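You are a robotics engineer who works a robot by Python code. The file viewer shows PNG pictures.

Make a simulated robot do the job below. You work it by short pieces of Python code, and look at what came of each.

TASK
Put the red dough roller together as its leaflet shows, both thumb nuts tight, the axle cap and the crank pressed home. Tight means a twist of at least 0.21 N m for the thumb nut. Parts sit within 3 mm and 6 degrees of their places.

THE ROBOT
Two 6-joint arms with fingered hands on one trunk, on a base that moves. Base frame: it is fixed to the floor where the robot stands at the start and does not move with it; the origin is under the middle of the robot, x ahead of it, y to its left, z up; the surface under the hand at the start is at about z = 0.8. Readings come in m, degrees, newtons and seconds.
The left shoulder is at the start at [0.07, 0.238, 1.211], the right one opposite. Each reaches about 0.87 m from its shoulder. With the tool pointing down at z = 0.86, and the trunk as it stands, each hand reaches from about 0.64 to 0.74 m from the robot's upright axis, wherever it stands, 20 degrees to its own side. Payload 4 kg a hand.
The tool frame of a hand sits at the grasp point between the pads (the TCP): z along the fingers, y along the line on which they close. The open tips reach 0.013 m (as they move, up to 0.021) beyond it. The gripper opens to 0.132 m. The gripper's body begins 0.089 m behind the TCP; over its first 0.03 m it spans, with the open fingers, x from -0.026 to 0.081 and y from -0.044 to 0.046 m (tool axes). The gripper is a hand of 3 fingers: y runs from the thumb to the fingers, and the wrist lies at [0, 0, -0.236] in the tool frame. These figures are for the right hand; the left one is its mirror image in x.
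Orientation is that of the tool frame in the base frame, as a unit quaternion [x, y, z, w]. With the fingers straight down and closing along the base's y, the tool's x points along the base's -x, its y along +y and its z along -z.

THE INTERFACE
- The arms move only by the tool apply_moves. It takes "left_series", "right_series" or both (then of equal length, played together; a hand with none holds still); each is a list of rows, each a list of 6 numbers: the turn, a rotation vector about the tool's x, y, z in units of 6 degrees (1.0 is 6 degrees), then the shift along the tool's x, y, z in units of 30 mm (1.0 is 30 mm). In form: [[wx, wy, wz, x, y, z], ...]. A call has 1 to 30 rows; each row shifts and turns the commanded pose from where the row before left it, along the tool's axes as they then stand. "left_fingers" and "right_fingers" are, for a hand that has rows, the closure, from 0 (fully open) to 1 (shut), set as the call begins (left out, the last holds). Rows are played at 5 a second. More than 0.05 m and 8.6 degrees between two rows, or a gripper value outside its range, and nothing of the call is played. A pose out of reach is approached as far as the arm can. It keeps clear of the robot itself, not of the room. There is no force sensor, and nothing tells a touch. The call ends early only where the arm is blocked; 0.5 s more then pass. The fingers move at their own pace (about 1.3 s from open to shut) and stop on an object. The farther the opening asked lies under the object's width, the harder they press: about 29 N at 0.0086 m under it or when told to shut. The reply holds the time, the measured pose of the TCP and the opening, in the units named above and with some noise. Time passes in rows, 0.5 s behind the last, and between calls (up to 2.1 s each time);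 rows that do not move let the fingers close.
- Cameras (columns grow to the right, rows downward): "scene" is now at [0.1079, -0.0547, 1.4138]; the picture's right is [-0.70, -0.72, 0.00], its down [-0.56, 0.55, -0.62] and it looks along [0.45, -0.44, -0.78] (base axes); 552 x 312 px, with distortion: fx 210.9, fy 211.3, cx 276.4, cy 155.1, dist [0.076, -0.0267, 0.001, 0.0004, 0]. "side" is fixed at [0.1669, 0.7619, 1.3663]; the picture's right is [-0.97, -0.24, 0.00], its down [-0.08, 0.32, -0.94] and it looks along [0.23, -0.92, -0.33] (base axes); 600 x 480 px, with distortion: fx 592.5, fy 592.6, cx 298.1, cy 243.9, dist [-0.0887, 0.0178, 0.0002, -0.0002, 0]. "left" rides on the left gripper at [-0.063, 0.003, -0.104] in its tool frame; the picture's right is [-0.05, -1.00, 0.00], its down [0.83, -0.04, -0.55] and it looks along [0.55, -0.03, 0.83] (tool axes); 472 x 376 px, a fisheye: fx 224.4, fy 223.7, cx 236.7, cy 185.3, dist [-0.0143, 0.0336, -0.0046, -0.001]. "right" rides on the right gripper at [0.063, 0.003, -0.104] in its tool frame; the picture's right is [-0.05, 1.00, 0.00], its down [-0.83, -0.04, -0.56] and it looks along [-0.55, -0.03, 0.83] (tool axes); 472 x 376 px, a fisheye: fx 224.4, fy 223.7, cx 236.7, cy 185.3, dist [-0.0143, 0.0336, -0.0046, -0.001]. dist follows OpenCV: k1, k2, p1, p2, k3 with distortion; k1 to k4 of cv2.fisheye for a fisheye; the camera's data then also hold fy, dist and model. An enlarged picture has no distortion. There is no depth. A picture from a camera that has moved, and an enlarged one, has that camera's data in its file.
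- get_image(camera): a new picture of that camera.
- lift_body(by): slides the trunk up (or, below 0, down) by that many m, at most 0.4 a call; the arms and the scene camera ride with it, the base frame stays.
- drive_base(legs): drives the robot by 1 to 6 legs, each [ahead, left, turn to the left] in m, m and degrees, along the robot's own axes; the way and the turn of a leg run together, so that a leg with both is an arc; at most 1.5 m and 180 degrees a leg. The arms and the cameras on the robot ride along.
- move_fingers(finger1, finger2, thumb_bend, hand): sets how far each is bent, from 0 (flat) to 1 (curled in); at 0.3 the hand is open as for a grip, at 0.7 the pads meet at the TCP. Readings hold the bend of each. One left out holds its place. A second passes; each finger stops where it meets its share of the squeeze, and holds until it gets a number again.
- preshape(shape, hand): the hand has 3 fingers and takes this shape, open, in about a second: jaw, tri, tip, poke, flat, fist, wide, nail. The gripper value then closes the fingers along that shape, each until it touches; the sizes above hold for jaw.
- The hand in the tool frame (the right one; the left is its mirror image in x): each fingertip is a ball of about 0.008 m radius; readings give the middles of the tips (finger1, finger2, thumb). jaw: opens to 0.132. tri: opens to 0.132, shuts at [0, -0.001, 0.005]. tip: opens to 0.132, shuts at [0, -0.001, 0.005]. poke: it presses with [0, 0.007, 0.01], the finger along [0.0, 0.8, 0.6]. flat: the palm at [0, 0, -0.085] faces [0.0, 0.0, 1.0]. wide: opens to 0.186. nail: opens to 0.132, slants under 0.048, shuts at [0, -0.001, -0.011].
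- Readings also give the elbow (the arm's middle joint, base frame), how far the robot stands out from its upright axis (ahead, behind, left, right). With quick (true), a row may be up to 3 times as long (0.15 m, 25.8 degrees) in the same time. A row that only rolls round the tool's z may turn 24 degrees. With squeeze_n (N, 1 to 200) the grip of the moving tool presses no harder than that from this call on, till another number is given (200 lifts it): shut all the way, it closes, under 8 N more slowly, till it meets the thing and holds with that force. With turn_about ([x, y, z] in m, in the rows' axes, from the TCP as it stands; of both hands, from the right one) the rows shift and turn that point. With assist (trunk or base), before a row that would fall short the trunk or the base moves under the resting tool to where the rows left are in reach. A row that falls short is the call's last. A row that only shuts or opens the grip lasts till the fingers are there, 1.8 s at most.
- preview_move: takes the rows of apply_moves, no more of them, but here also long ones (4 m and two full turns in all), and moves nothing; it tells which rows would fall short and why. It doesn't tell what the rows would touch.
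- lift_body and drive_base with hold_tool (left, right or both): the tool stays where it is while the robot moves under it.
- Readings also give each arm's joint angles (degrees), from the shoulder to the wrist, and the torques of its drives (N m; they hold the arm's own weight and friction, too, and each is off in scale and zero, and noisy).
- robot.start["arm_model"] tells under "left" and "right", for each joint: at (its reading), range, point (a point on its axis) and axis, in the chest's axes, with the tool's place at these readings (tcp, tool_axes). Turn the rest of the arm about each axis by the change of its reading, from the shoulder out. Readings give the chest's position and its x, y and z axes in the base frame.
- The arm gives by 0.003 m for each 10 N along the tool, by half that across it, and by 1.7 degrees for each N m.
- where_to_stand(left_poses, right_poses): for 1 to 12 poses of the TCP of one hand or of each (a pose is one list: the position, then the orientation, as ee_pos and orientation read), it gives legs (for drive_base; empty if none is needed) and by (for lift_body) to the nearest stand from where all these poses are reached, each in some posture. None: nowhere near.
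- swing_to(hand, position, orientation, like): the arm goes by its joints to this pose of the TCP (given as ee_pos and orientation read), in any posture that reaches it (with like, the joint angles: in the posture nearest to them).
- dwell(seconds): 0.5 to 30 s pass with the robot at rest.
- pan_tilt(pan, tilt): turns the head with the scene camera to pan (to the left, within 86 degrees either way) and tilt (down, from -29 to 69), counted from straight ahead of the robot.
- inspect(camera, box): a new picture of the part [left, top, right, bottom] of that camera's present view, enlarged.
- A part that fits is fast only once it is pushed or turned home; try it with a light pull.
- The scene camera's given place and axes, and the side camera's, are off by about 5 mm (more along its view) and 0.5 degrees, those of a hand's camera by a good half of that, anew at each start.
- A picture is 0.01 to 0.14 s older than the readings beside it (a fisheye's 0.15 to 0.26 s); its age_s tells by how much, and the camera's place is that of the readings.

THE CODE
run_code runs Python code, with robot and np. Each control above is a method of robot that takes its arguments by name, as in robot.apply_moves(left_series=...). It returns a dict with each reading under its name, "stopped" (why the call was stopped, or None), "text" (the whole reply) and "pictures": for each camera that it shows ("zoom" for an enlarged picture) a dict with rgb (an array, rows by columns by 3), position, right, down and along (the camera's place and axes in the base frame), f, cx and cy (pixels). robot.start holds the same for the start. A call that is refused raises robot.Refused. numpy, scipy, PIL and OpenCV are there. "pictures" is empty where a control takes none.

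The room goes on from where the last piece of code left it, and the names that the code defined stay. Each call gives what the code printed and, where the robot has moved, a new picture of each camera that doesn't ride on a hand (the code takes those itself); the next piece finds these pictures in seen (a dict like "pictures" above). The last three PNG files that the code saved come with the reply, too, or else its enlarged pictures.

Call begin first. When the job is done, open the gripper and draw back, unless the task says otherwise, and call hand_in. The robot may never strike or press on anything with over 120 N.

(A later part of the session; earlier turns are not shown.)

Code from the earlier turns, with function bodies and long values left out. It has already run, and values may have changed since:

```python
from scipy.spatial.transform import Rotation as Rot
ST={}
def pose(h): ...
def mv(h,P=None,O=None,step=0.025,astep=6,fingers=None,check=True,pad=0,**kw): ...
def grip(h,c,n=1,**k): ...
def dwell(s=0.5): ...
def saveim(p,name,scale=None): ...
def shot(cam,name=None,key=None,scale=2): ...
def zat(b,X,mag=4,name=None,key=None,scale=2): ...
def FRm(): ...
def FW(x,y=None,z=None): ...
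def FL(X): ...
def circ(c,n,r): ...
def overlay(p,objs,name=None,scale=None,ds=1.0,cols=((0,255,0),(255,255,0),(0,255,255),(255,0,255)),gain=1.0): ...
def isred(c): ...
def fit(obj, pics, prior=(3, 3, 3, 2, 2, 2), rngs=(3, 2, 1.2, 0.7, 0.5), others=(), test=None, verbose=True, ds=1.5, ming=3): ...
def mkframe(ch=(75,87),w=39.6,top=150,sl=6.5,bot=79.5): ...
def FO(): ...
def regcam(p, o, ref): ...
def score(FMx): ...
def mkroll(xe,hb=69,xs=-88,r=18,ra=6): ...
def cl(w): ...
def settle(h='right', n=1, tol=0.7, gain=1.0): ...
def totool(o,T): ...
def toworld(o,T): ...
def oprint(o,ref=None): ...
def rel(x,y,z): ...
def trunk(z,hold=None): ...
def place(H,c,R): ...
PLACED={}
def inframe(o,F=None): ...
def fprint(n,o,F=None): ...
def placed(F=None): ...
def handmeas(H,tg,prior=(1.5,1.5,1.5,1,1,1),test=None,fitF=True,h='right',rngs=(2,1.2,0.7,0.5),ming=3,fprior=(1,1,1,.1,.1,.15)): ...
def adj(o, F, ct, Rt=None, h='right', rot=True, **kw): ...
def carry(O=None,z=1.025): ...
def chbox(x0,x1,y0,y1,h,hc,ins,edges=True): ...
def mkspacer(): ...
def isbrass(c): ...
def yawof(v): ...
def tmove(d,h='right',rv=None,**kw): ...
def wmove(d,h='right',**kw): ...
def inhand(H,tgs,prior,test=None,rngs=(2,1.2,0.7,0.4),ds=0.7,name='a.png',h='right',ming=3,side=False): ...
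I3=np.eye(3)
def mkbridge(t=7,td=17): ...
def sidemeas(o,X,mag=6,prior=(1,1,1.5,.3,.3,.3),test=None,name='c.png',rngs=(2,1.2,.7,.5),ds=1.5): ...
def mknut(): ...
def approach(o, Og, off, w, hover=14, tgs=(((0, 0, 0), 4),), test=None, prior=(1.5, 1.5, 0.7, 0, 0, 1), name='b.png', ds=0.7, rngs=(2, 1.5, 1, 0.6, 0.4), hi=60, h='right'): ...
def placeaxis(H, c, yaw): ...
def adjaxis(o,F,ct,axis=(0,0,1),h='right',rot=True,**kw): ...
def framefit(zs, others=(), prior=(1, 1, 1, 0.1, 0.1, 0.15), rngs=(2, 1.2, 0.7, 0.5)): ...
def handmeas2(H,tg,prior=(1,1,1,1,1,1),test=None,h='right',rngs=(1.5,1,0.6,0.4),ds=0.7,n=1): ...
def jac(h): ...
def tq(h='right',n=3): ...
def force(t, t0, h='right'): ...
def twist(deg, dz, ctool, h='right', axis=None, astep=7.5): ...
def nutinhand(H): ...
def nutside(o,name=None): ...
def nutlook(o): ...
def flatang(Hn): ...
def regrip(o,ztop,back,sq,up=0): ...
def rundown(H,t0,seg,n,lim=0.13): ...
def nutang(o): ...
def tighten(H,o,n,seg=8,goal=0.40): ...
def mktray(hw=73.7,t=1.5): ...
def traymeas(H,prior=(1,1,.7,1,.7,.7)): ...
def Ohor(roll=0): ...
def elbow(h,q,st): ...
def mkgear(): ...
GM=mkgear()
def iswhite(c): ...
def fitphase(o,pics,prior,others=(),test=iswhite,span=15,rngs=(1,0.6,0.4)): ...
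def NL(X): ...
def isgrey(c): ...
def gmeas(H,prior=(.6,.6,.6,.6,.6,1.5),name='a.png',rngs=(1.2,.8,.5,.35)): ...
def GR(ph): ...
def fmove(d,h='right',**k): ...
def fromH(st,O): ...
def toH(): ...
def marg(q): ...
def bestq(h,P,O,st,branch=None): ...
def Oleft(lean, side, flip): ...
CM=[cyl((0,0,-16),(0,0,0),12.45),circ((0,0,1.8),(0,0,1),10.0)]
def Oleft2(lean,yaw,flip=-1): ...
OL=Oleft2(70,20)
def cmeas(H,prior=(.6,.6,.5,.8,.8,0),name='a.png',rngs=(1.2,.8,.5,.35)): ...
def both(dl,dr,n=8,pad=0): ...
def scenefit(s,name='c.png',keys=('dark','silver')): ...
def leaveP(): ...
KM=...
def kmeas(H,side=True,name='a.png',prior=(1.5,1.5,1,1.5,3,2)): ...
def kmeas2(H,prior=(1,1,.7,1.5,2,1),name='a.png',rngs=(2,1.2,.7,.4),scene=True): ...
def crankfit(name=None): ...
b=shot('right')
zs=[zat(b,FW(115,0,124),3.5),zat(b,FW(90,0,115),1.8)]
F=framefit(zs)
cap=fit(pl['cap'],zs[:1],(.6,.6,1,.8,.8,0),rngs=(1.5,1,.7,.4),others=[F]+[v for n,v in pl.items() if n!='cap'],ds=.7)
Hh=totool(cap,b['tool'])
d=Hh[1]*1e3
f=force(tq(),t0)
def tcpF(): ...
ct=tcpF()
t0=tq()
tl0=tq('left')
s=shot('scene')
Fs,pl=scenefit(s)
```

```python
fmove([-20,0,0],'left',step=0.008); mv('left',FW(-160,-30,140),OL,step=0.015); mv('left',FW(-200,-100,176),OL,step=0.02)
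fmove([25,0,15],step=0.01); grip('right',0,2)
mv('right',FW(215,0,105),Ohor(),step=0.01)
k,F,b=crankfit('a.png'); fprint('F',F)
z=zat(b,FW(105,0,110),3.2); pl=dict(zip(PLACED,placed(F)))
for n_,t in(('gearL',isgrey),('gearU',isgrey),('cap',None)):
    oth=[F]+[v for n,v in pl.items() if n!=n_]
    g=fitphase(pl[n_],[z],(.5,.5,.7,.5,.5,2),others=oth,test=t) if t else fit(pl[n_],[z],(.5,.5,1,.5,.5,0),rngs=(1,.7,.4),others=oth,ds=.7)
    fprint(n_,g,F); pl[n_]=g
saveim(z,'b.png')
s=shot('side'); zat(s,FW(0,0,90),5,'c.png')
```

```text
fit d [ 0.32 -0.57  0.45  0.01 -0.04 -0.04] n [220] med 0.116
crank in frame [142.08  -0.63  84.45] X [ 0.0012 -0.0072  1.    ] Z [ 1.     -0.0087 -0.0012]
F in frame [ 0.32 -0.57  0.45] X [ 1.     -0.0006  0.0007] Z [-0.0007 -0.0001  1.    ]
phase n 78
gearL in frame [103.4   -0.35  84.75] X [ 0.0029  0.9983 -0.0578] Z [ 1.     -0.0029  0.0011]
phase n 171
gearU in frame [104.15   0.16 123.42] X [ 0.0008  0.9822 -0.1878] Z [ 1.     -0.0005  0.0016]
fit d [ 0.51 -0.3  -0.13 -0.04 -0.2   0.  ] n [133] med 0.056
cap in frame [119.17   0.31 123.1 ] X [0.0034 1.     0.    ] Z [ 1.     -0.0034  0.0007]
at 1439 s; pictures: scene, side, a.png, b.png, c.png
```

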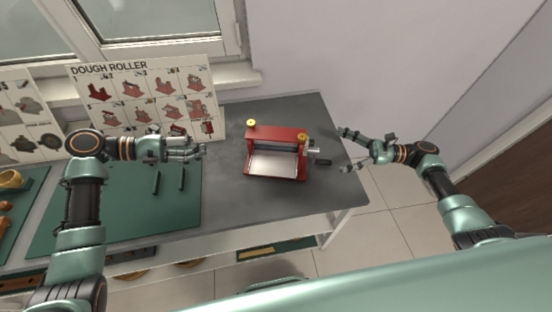

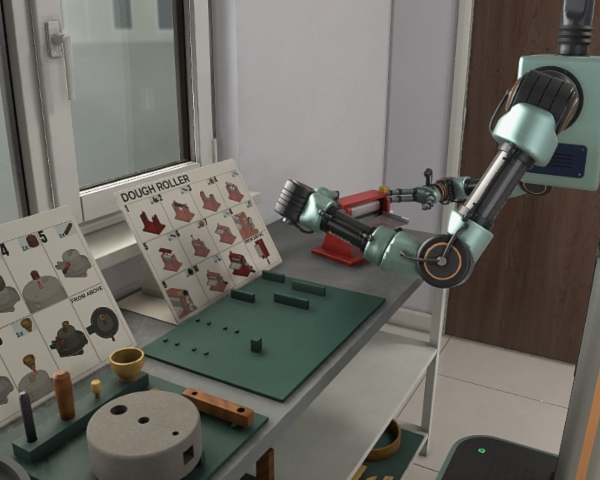

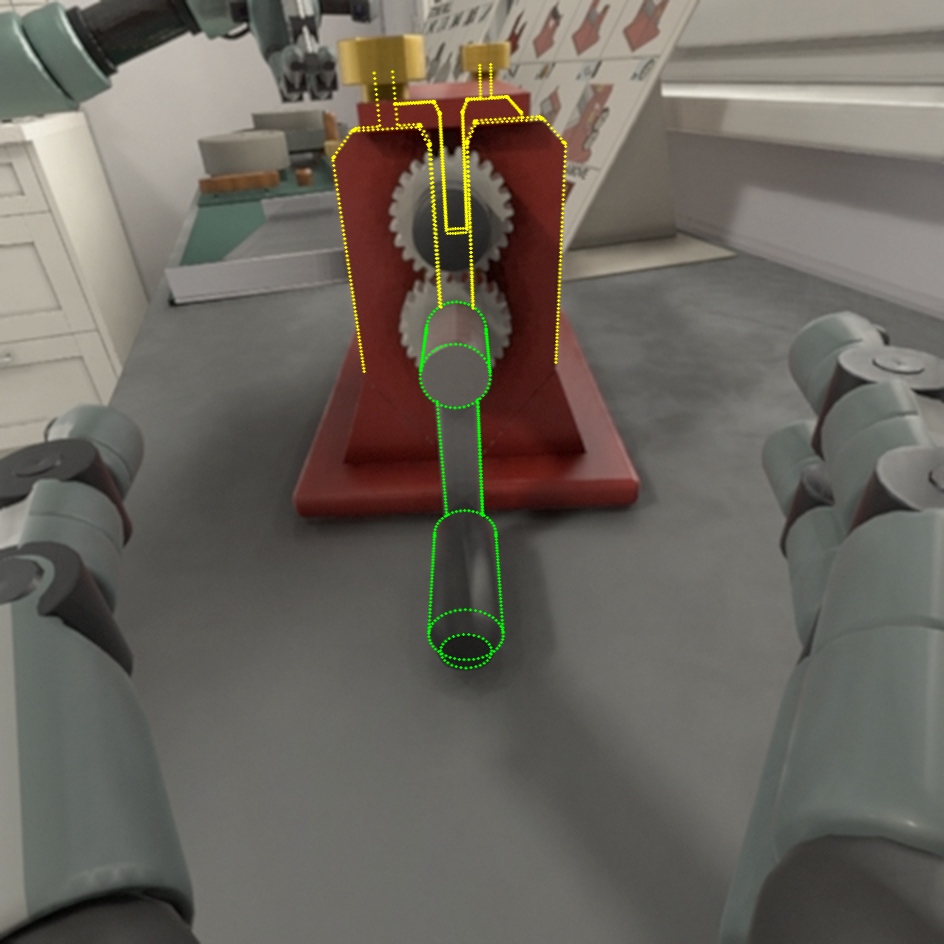

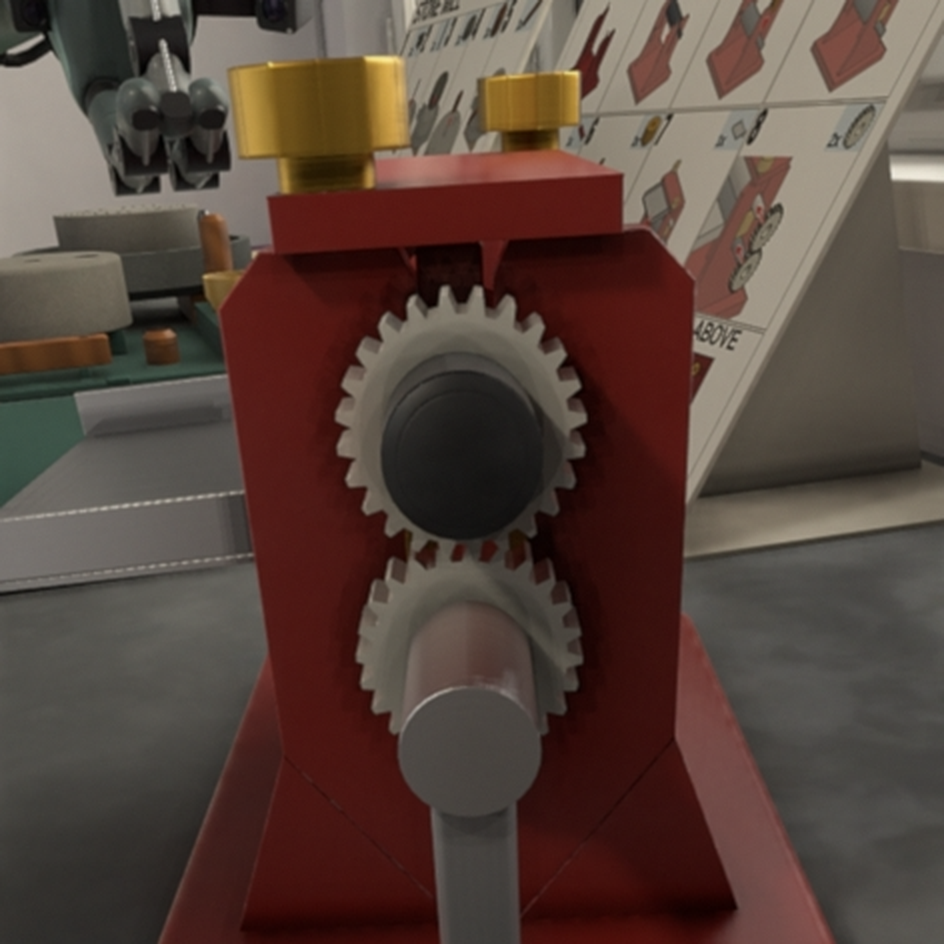

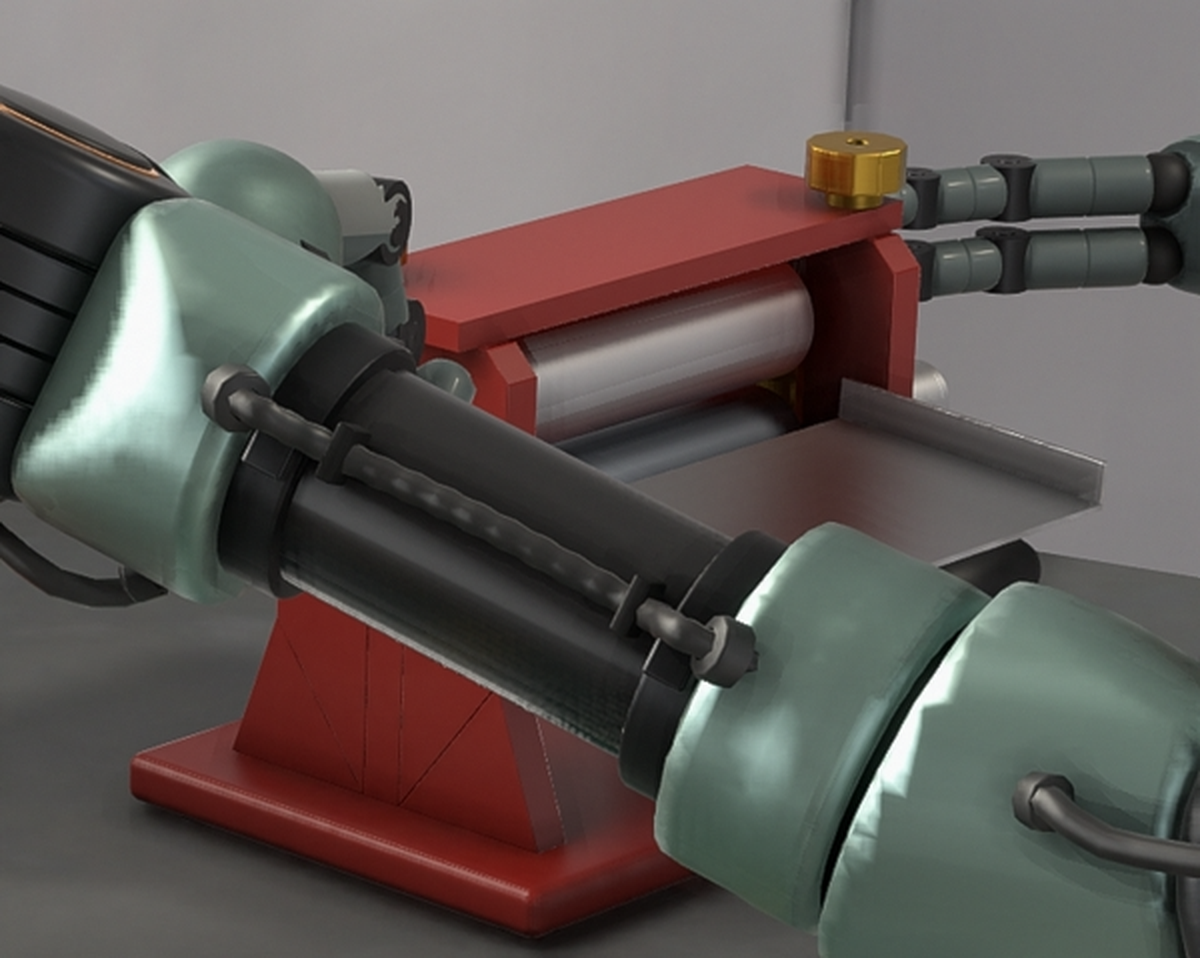

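```python
PLACED['gearL']=(GM,np.array([103.3,-0.3,84.8]),GR(-3.3)); PLACED['gearU']=(GM,np.array([103.5,0.1,123.5]),GR(-10.8)); PLACED['cap']=(CM,np.array([119.3,0.3,123.2]),GR(0))
PLACED['crank']=(KM,np.array([142.2,-0.5,84.5]),GR(90.4))
def upfit(ph=None):
    dwell(0.5); b=shot('right'); zs=[zat(b,FW(108,0,124),3.2),zat(b,FW(90,0,115),1.8)]
    F=framefit(zs); pl=dict(zip(PLACED,placed(F)))
    cap=fit(pl['cap'],zs[:1],(.6,.6,1,.5,.5,0),rngs=(1.5,1,.7,.4),others=[F]+[v for n,v in pl.items() if n!='cap'],ds=.7,verbose=False); fprint('cap',cap,F)
    g=fitphase(pl['gearU'],zs[:1],(.5,.5,.7,.4,.4,2),others=[F]+[v for n,v in pl.items() if n!='gearU'],test=isgrey); c,R=inframe(g,F)
    ph=(np.degrees(np.arctan2(R[2,0],R[1,0]))+11.7)%15-11.7; print('gearU',c.round(2),'phase',ph.round(1))
    overlay(zs[0],[g,cap],'a.png',ds=1.5,gain=1.3)
    return cap,ph,b
mv('right',FW(175,-2.3,123.5),Ohor(),step=0.012,fingers=cl(0.038)); mv('right',FW(140,-2.3,123.5),Ohor(),step=0.008)
cap,ph,b=upfit(); d=totool(cap,b['tool'])[1]*1e3
tmove([d[0]-0.2,d[1]-2.3,0]); tmove([0,0,d[2]-0.5],step=0.004)
grip('right',1.0,3,squeeze_n=8); dwell(1.0)
cap,ph,b=upfit(); ct=totool(cap,b['tool'])[1]*1e3; print(ct)
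```

```text
fit d [ 0.22 -0.31  0.21 -0.14 -0.09 -0.02] n [203, 201] med 0.113
cap in frame [119.59   0.25 123.06] X [-0.0175  0.9998  0.    ] Z [ 0.9998  0.0175 -0.0052]
phase n 128
gearU [103.49   0.1  123.24] phase -10.6
fit d [-0.35 -1.32 -0.44 -0.12 -0.08 -0.  ] n [183, 182] med 0.072
cap in frame [119.71  -0.12 123.01] X [-0.0142  0.9999  0.0001] Z [ 0.9999  0.0142 -0.0073]
phase n 67
gearU [103.54  -0.24 123.21] phase -9.7
[0.6651 2.5784 0.0831]
at 1447 s; pictures: scene, side, a.png
```

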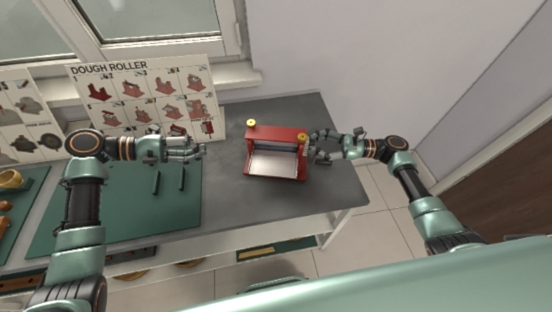

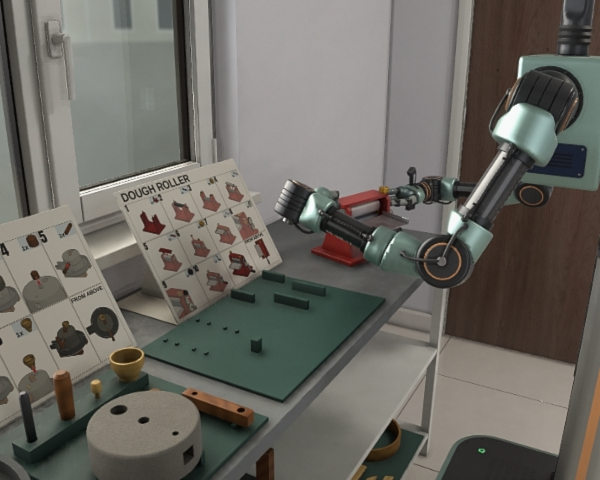

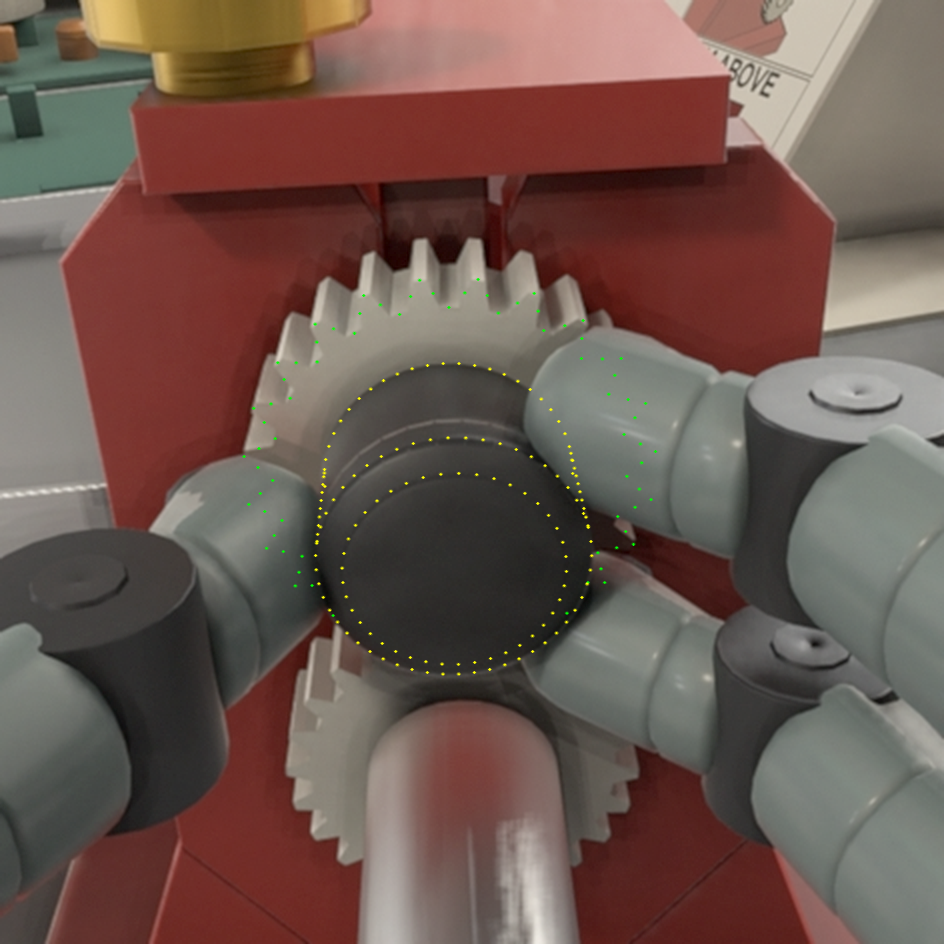

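```python
twist(5.8,0,ct,axis=FRm()[:,0],astep=2)
cap,ph,b=upfit()
grip('right',cl(0.038),2)
fmove([30,0,0],step=0.006)
cap,ph,b=upfit()
mv('right',FW(175,0,120),Ohor(),step=0.01,fingers=0); mv('right',FW(215,0,105),Ohor(),step=0.01)
k,F,b=crankfit(); zat(b,FW(105,0,110),3.2,'b.png')
s=shot('scene'); zat(s,FW(125,0,85),8,'c.png')
```

```text
fit d [-0.15 -1.04  1.5  -0.12 -0.09 -0.03] n [181, 184] med 0.088
cap in frame [119.43   0.02 123.07] X [-0.0141  0.9999  0.    ] Z [ 0.9999  0.0141 -0.005 ]
phase n 72
gearU [103.41  -0.27 123.17] phase -4.1
fit d [ 0.6  -0.74  0.49 -0.07 -0.02 -0.07] n [187, 195] med 0.1
cap in frame [119.78   0.28 123.12] X [-0.0237  0.9997  0.0001] Z [ 0.9997  0.0237 -0.0052]
phase n 129
gearU [103.68   0.01 123.24] phase 3.0
fit d [-0.09 -0.71 -0.1   0.01  0.01 -0.05] n [225] med 0.101
crank in frame [142.98  -0.46  84.62] X [ 0.0034 -0.0073  1.    ] Z [ 1.     -0.0063 -0.0034]
at 1455 s; pictures: scene, side, a.png, b.png, c.png
```

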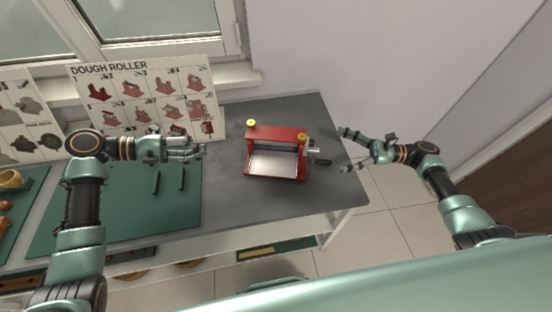

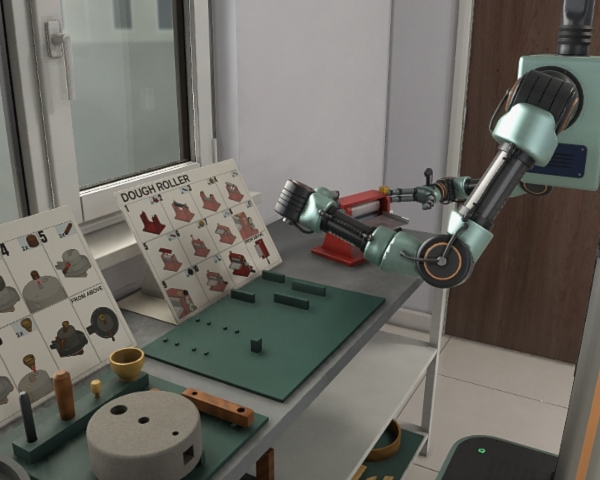

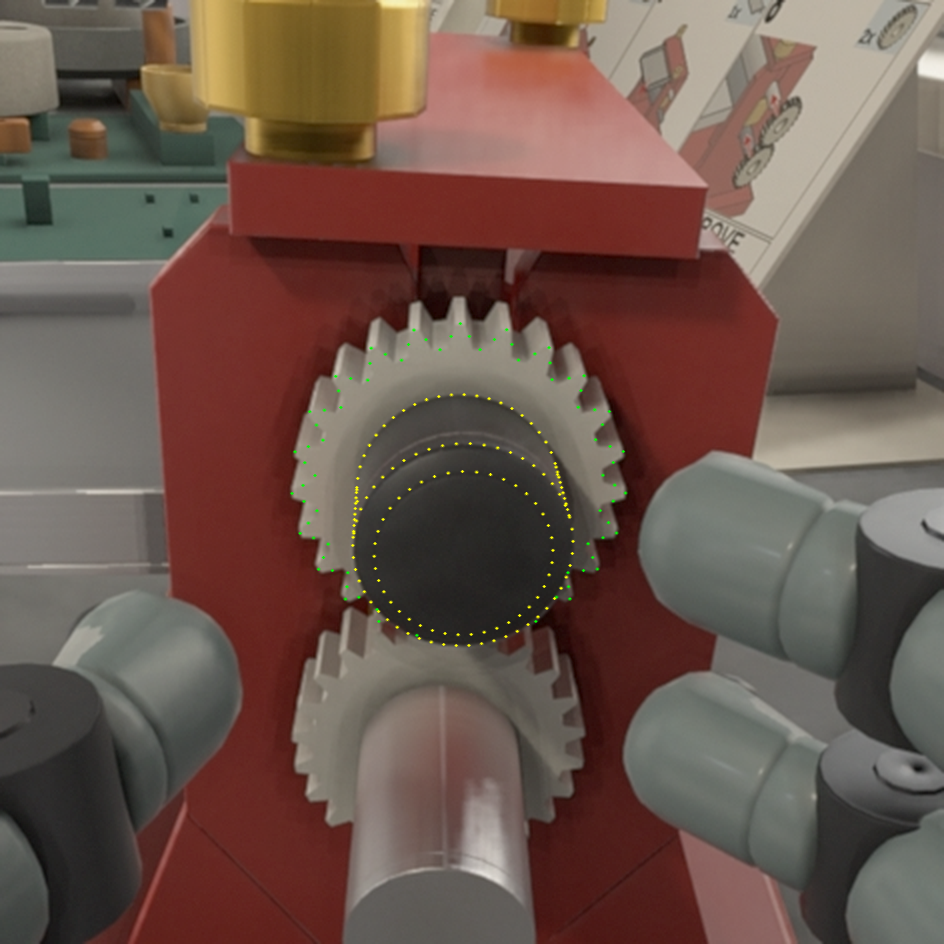

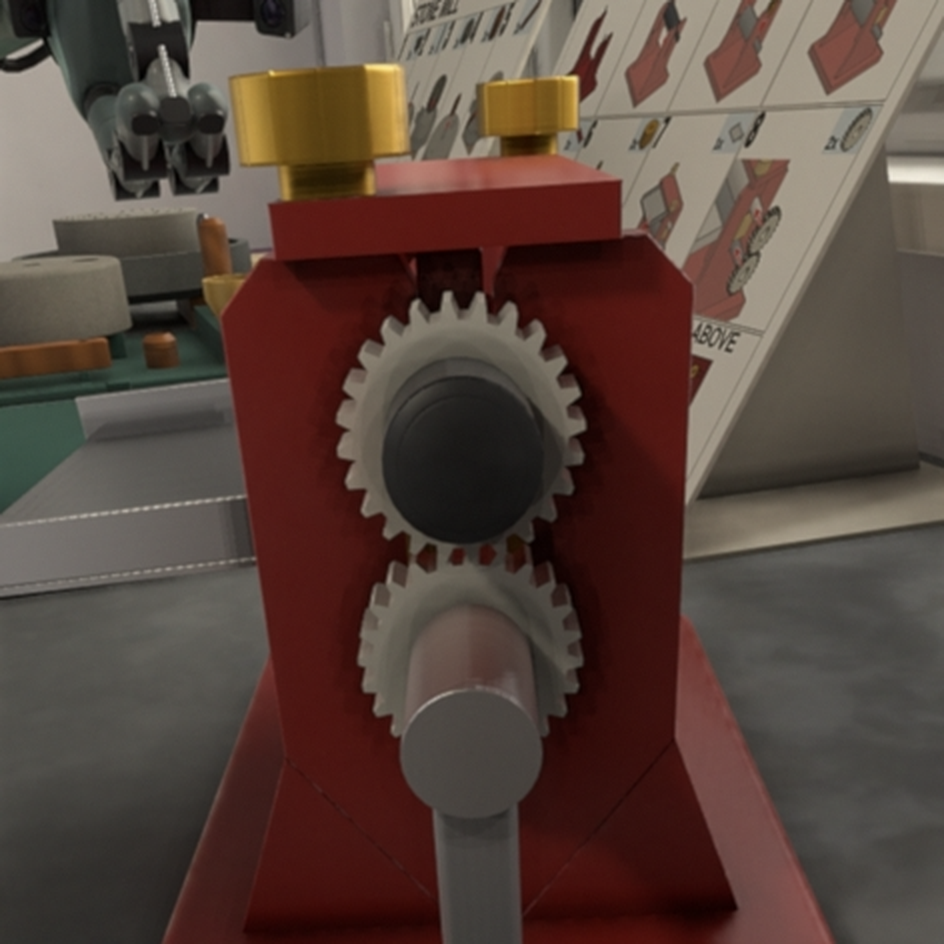

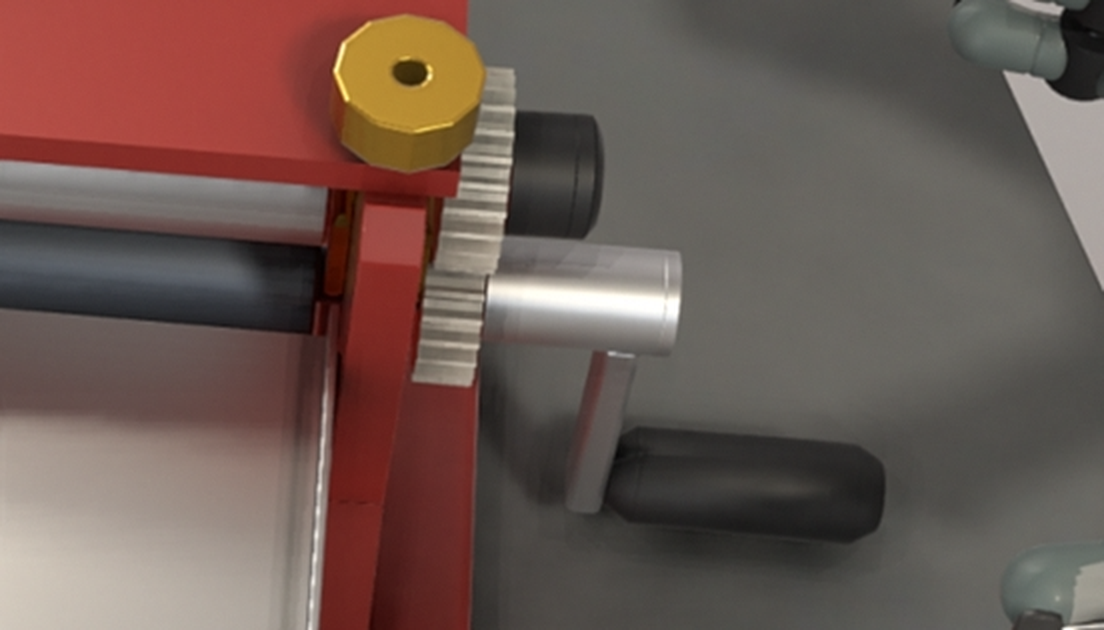

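```python
mv('right',FW(175,-2.3,123.5),Ohor(),step=0.012,fingers=cl(0.034)); mv('right',FW(140,-2.3,123.5),Ohor(),step=0.008)
cap,ph,b=upfit(); d=totool(cap,b['tool'])[1]*1e3
tmove([d[0]-0.2,d[1]-2.0,0]); tmove([0,0,d[2]-0.5],step=0.004)
grip('right',1.0,5,squeeze_n=3); dwell(1.5); print(ST['right_gripper_width'])
cap,ph,b=upfit(); ct=totool(cap,b['tool'])[1]*1e3
twist(float(-4.2-ph),0,ct,axis=FRm()[:,0],astep=2)
cap,ph,b=upfit(); w=ST['right_gripper_width']; print(w)
grip('right',1.0,2,squeeze_n=1); dwell(1)
cap,ph,b=upfit()
grip('right',cl(w+0.004),2); dwell(1); cap,ph,b=upfit()
grip('right',cl(0.036),2); dwell(2); cap,ph,b=upfit()
fmove([30,0,0],step=0.006); dwell(2); cap,ph,b=upfit()
```

```text
fit d [-0.3  -0.79  0.36 -0.11 -0.13 -0.03] n [208, 196] med 0.109
cap in frame [119.8    0.31 123.01] X [-0.0182  0.9998  0.0001] Z [ 0.9998  0.0182 -0.0058]
phase n 122
gearU [103.64   0.08 123.22] phase 3.1
0.0167
fit d [ 0.19 -0.69  0.65 -0.1  -0.08 -0.06] n [184, 183] med 0.087
cap in frame [119.36  -0.17 122.88] X [-0.0142  0.9999  0.0001] Z [ 0.9999  0.0142 -0.0076]
phase n 63
gearU [103.44  -0.36 123.17] phase -11.0
fit d [ 0.32 -1.27  0.2  -0.05 -0.09 -0.06] n [179, 184] med 0.088
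cap in frame [119.3    0.07 123.03] X [-0.0191  0.9998  0.    ] Z [ 0.9998  0.0191 -0.0042]
phase n 70
gearU [103.36  -0.29 123.17] phase -4.7
0.0167
fit d [ 0.33 -1.34  0.27 -0.07 -0.06 -0.04] n [184, 185] med 0.097
cap in frame [119.36  -0.04 123.09] X [-0.0169  0.9999  0.    ] Z [ 0.9998  0.0169 -0.0051]
phase n 73
gearU [103.46   0.05 123.74] phase -3.4
fit d [ 0.43 -1.31  0.42 -0.07 -0.06 -0.03] n [185, 185] med 0.095
cap in frame [119.33  -0.28 122.88] X [-0.0149  0.9999  0.0001] Z [ 0.9998  0.0149 -0.0095]
phase n 67
gearU [103.47  -0.12 123.63] phase -10.8
fit d [ 0.48 -1.24  0.48 -0.04 -0.04 -0.01] n [187, 191] med 0.095
cap in frame [119.1    0.08 122.8 ] X [-0.0167  0.9999  0.    ] Z [ 0.9998  0.0167 -0.0048]
phase n 91
gearU [103.4   -0.05 123.45] phase 2.9
fit d [ 0.13 -0.16  0.85 -0.04 -0.1  -0.05] n [179, 190] med 0.106
cap in frame [119.63   0.16 123.06] X [-0.0203  0.9998  0.0001] Z [ 0.9998  0.0203 -0.0061]
phase n 132
gearU [103.61  -0.09 123.23] phase 2.2
at 1478 s; pictures: scene, side, a.png
```

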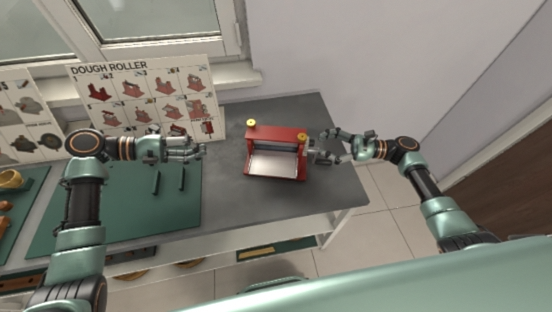

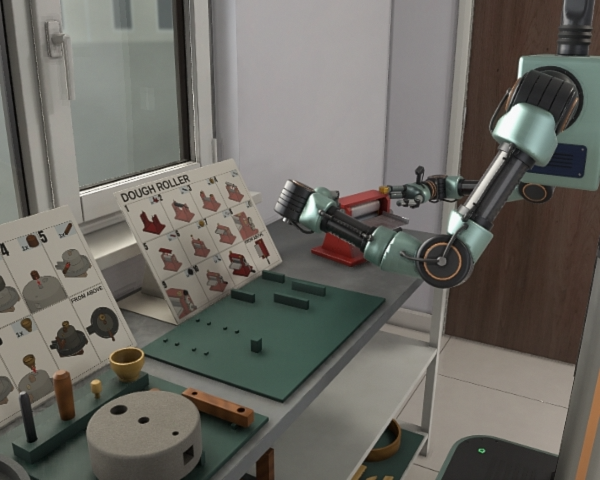

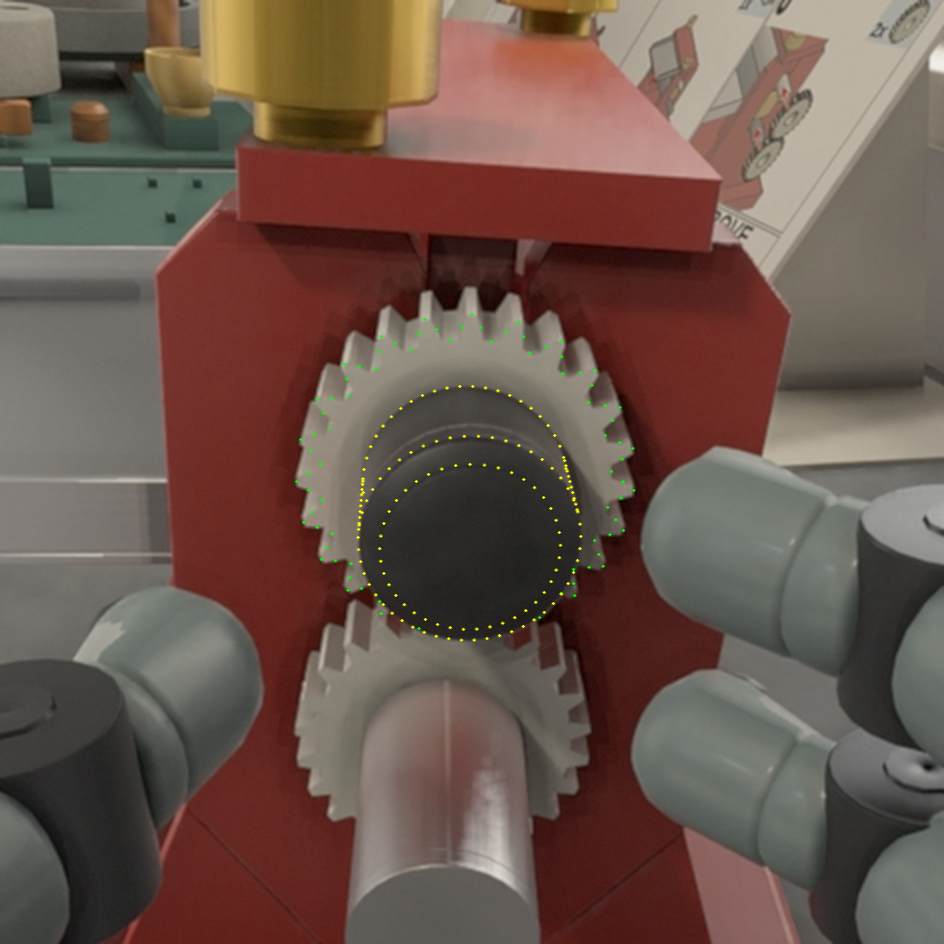

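```python
RX=lambda a: Rot.from_rotvec(FRm()[:,0]*np.radians(a)).as_matrix()
mv('right',None,RX(-8)@Ohor(),astep=5,fingers=cl(0.034))
cap,ph,b=upfit(); d=totool(cap,b['tool'])[1]*1e3
tmove([d[0]-0.2,d[1]-2.0,0]); tmove([0,0,d[2]-0.5],step=0.004)
grip('right',1.0,5,squeeze_n=3); dwell(1.5)
cap,ph,b=upfit(); ct=totool(cap,b['tool'])[1]*1e3
tw=(-4.2-ph)%15+15; tw=tw-15 if tw>27 else tw; print('twist',tw)
twist(float(tw),0,ct,axis=FRm()[:,0],astep=3)
cap,ph,b=upfit(); w=ST['right_gripper_width']
grip('right',1.0,2,squeeze_n=1); grip('right',cl(w+0.004),2); dwell(1); grip('right',cl(0.036),2); dwell(2)
fmove([30,0,0],step=0.006); dwell(3); cap,ph,b=upfit()
mv('right',FW(175,0,120),Ohor(),step=0.01,fingers=0,squeeze_n=200); mv('right',FW(215,0,105),Ohor(),step=0.01)
k,F,b=crankfit(); zat(b,FW(105,0,110),3.2,'b.png')
s=shot('scene'); zat(s,FW(125,0,85),8,'c.png')
```

```text
fit d [ 0.24 -0.19  0.47  0.04 -0.   -0.09] n [208, 210] med 0.091
cap in frame [119.44  -0.03 123.07] X [-0.021   0.9998  0.    ] Z [ 0.9998  0.021  -0.0037]
phase n 130
gearU [103.43  -0.24 123.23] phase 2.0
fit d [-0.05 -0.42 -0.27 -0.15  0.02 -0.06] n [178, 192] med 0.094
cap in frame [119.75  -0.25 123.07] X [-0.0189  0.9998  0.0001] Z [ 0.9998  0.0189 -0.0107]
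phase n 69
gearU [103.39  -0.14 123.59] phase -11.0
twist 21.848028875352057
fit d [-0.16  0.12 -0.2  -0.06 -0.04 -0.01] n [163, 173] med 0.071
cap in frame [119.56   0.01 123.02] X [-0.0155  0.9999  0.    ] Z [ 0.9999  0.0155 -0.0004]
phase n 62
gearU [103.51  -0.32 123.05] phase -8.9
fit d [ 0.3  -0.15 -0.07 -0.01 -0.04 -0.04] n [166, 174] med 0.082
cap in frame [119.89  -0.02 123.15] X [-0.0238  0.9997 -0.    ] Z [0.9997 0.0238 0.0032]
phase n 141
gearU [103.74  -0.32 123.15] phase -10.5
fit d [ 0.14  0.27  0.07  0.    0.02 -0.  ] n [227] med 0.106
crank in frame [142.21  -0.67  84.43] X [ 0.0017 -0.0077  1.    ] Z [ 0.9999 -0.0101 -0.0017]
at 1500 s; pictures: scene, side, a.png, b.png, c.png
```

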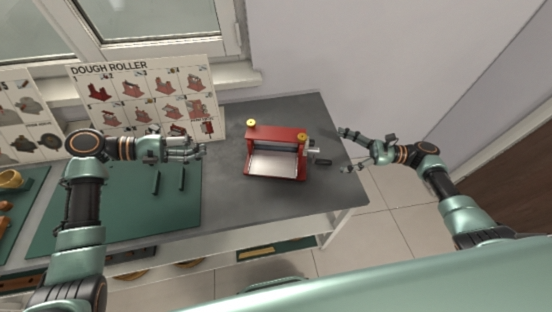

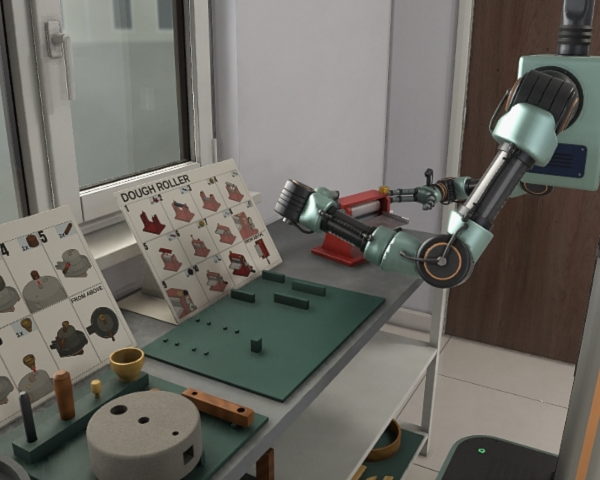

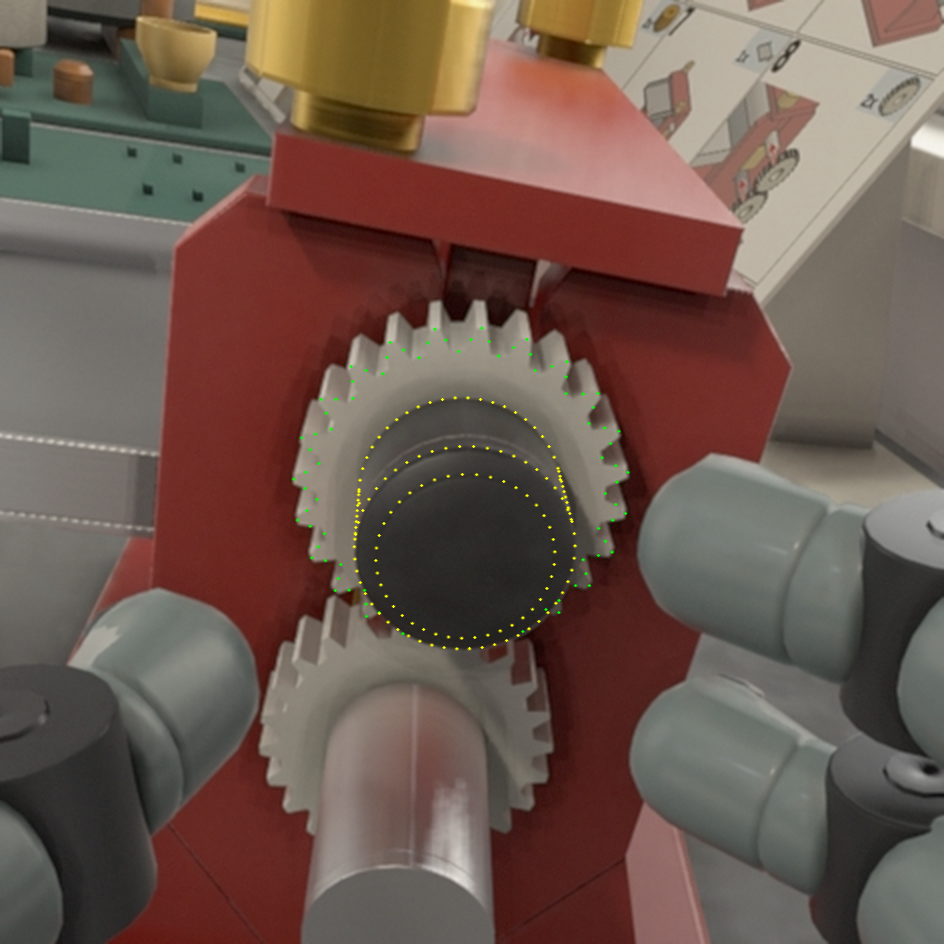

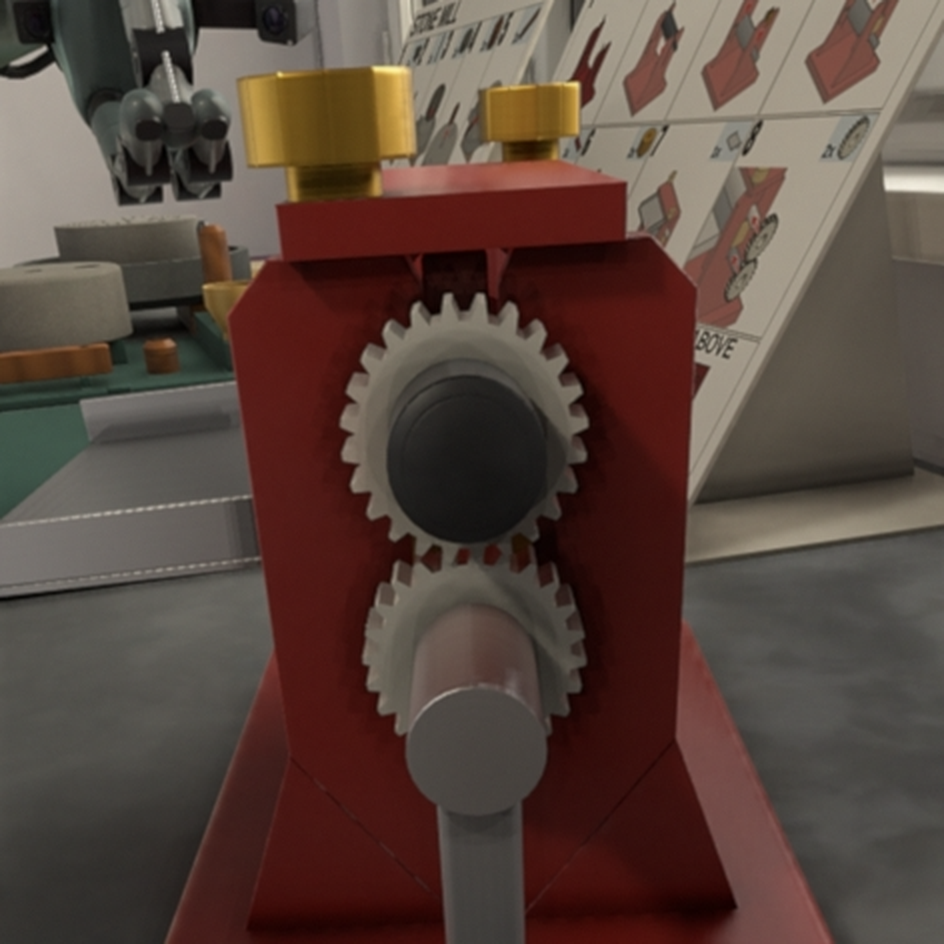

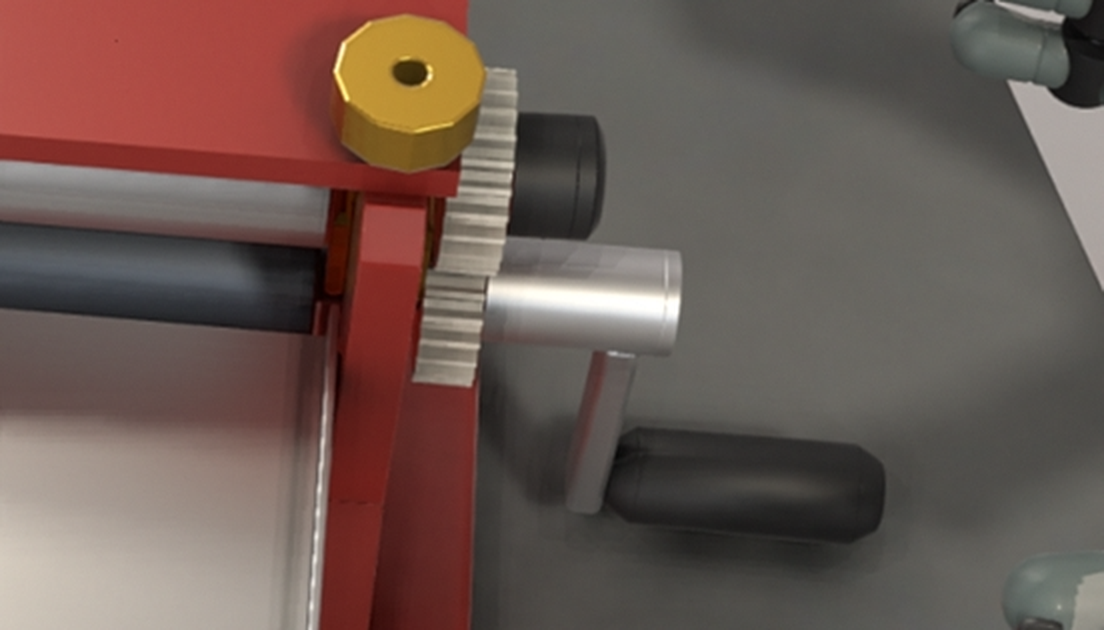

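```python
mv('right',FW(215,0,160),Ohor(),step=0.015)
trunk(1.36,hold='right'); mv('right',FW(205,0,265),Ohor(),step=0.02); trunk(1.485,hold='right')
grip('left',0,2); dwell(1)
s=shot('side'); z=zat(s,FW(0,-20,100),5.5,'a.png')
Fs=fit(FO(),[z],prior=(1.5,1.5,1,.1,.1,.3),others=placed(),test=isred); fprint('frame',Fs)
pl=dict(zip(PLACED,placed(Fs)))
for k_,t,pr in(('nutf',isbrass,(.5,.5,1,0,0,0)),('nutn',isbrass,(.5,.5,1,0,0,0)),('spn',isbrass,(.5,.5,1,0,0,0)),('bridge',isred,(1,1,1,.3,.3,.7)),('tray',None,(1,1,1.5,1.5,.5,.5))):
    g=fit(pl[k_],[z],pr,rngs=(2,1.2,.7,.5),others=[Fs]+[v for n,v in pl.items() if n!=k_],test=t,verbose=False); fprint(k_,g,Fs); print('   was',PLACED[k_][1],PLACED[k_][2][:,2]); pl[k_]=g
overlay(z,[Fs]+list(pl.values()),'b.png',ds=2.5)
sc=shot('scene'); zat(sc,FW(40,0,90),4,'c.png')
print(ST['right_gripper_width'],ST['left_gripper_width'],FL(pose('right')[0]),FL(pose('left')[0]))
```

```text
fit d [ 1.07 -0.16 -0.29 -0.08  0.08 -0.08] n [330] med 0.107
frame in frame [ 1.07 -0.16 -0.29] X [ 1.     -0.0013 -0.0013] Z [0.0013 0.0014 1.    ]
nutf in frame [ 81.16 -20.18 175.41] X [-0.9394 -0.3428  0.    ] Z [ 0. -0.  1.]
   was [ 81. -20. 175.] [0. 0. 1.]
nutn in frame [-80.94  19.98 175.11] X [-0.7636  0.6457 -0.    ] Z [-0.  0.  1.]
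   was [-81.  20. 175.] [0. 0. 1.]
spn in frame [-80.95  -0.13 104.49] X [1. 0. 0.] Z [-0.  0.  1.]
   was [-81.    0.  104.6] [0. 0. 1.]
bridge in frame [  0.41   0.01 157.76] X [ 1.     -0.0002  0.0011] Z [-0.0011 -0.0036  1.    ]
   was [  0.    0.5 157.9] [0. 0. 1.]
tray in frame [ -0.03 -69.28  93.67] X [ 0.9999  0.0109 -0.0026] Z [ 0.0032 -0.0563  0.9984]
   was [ -0.1857 -69.3781  93.6587] [ 0.0039 -0.0554  0.9985]
0.1302 0.1311 [205.4015  -0.6181 265.3   ] [-198.6061  -99.5953  403.2   ]
at 1511 s; pictures: scene, side, a.png, b.png, c.png
```

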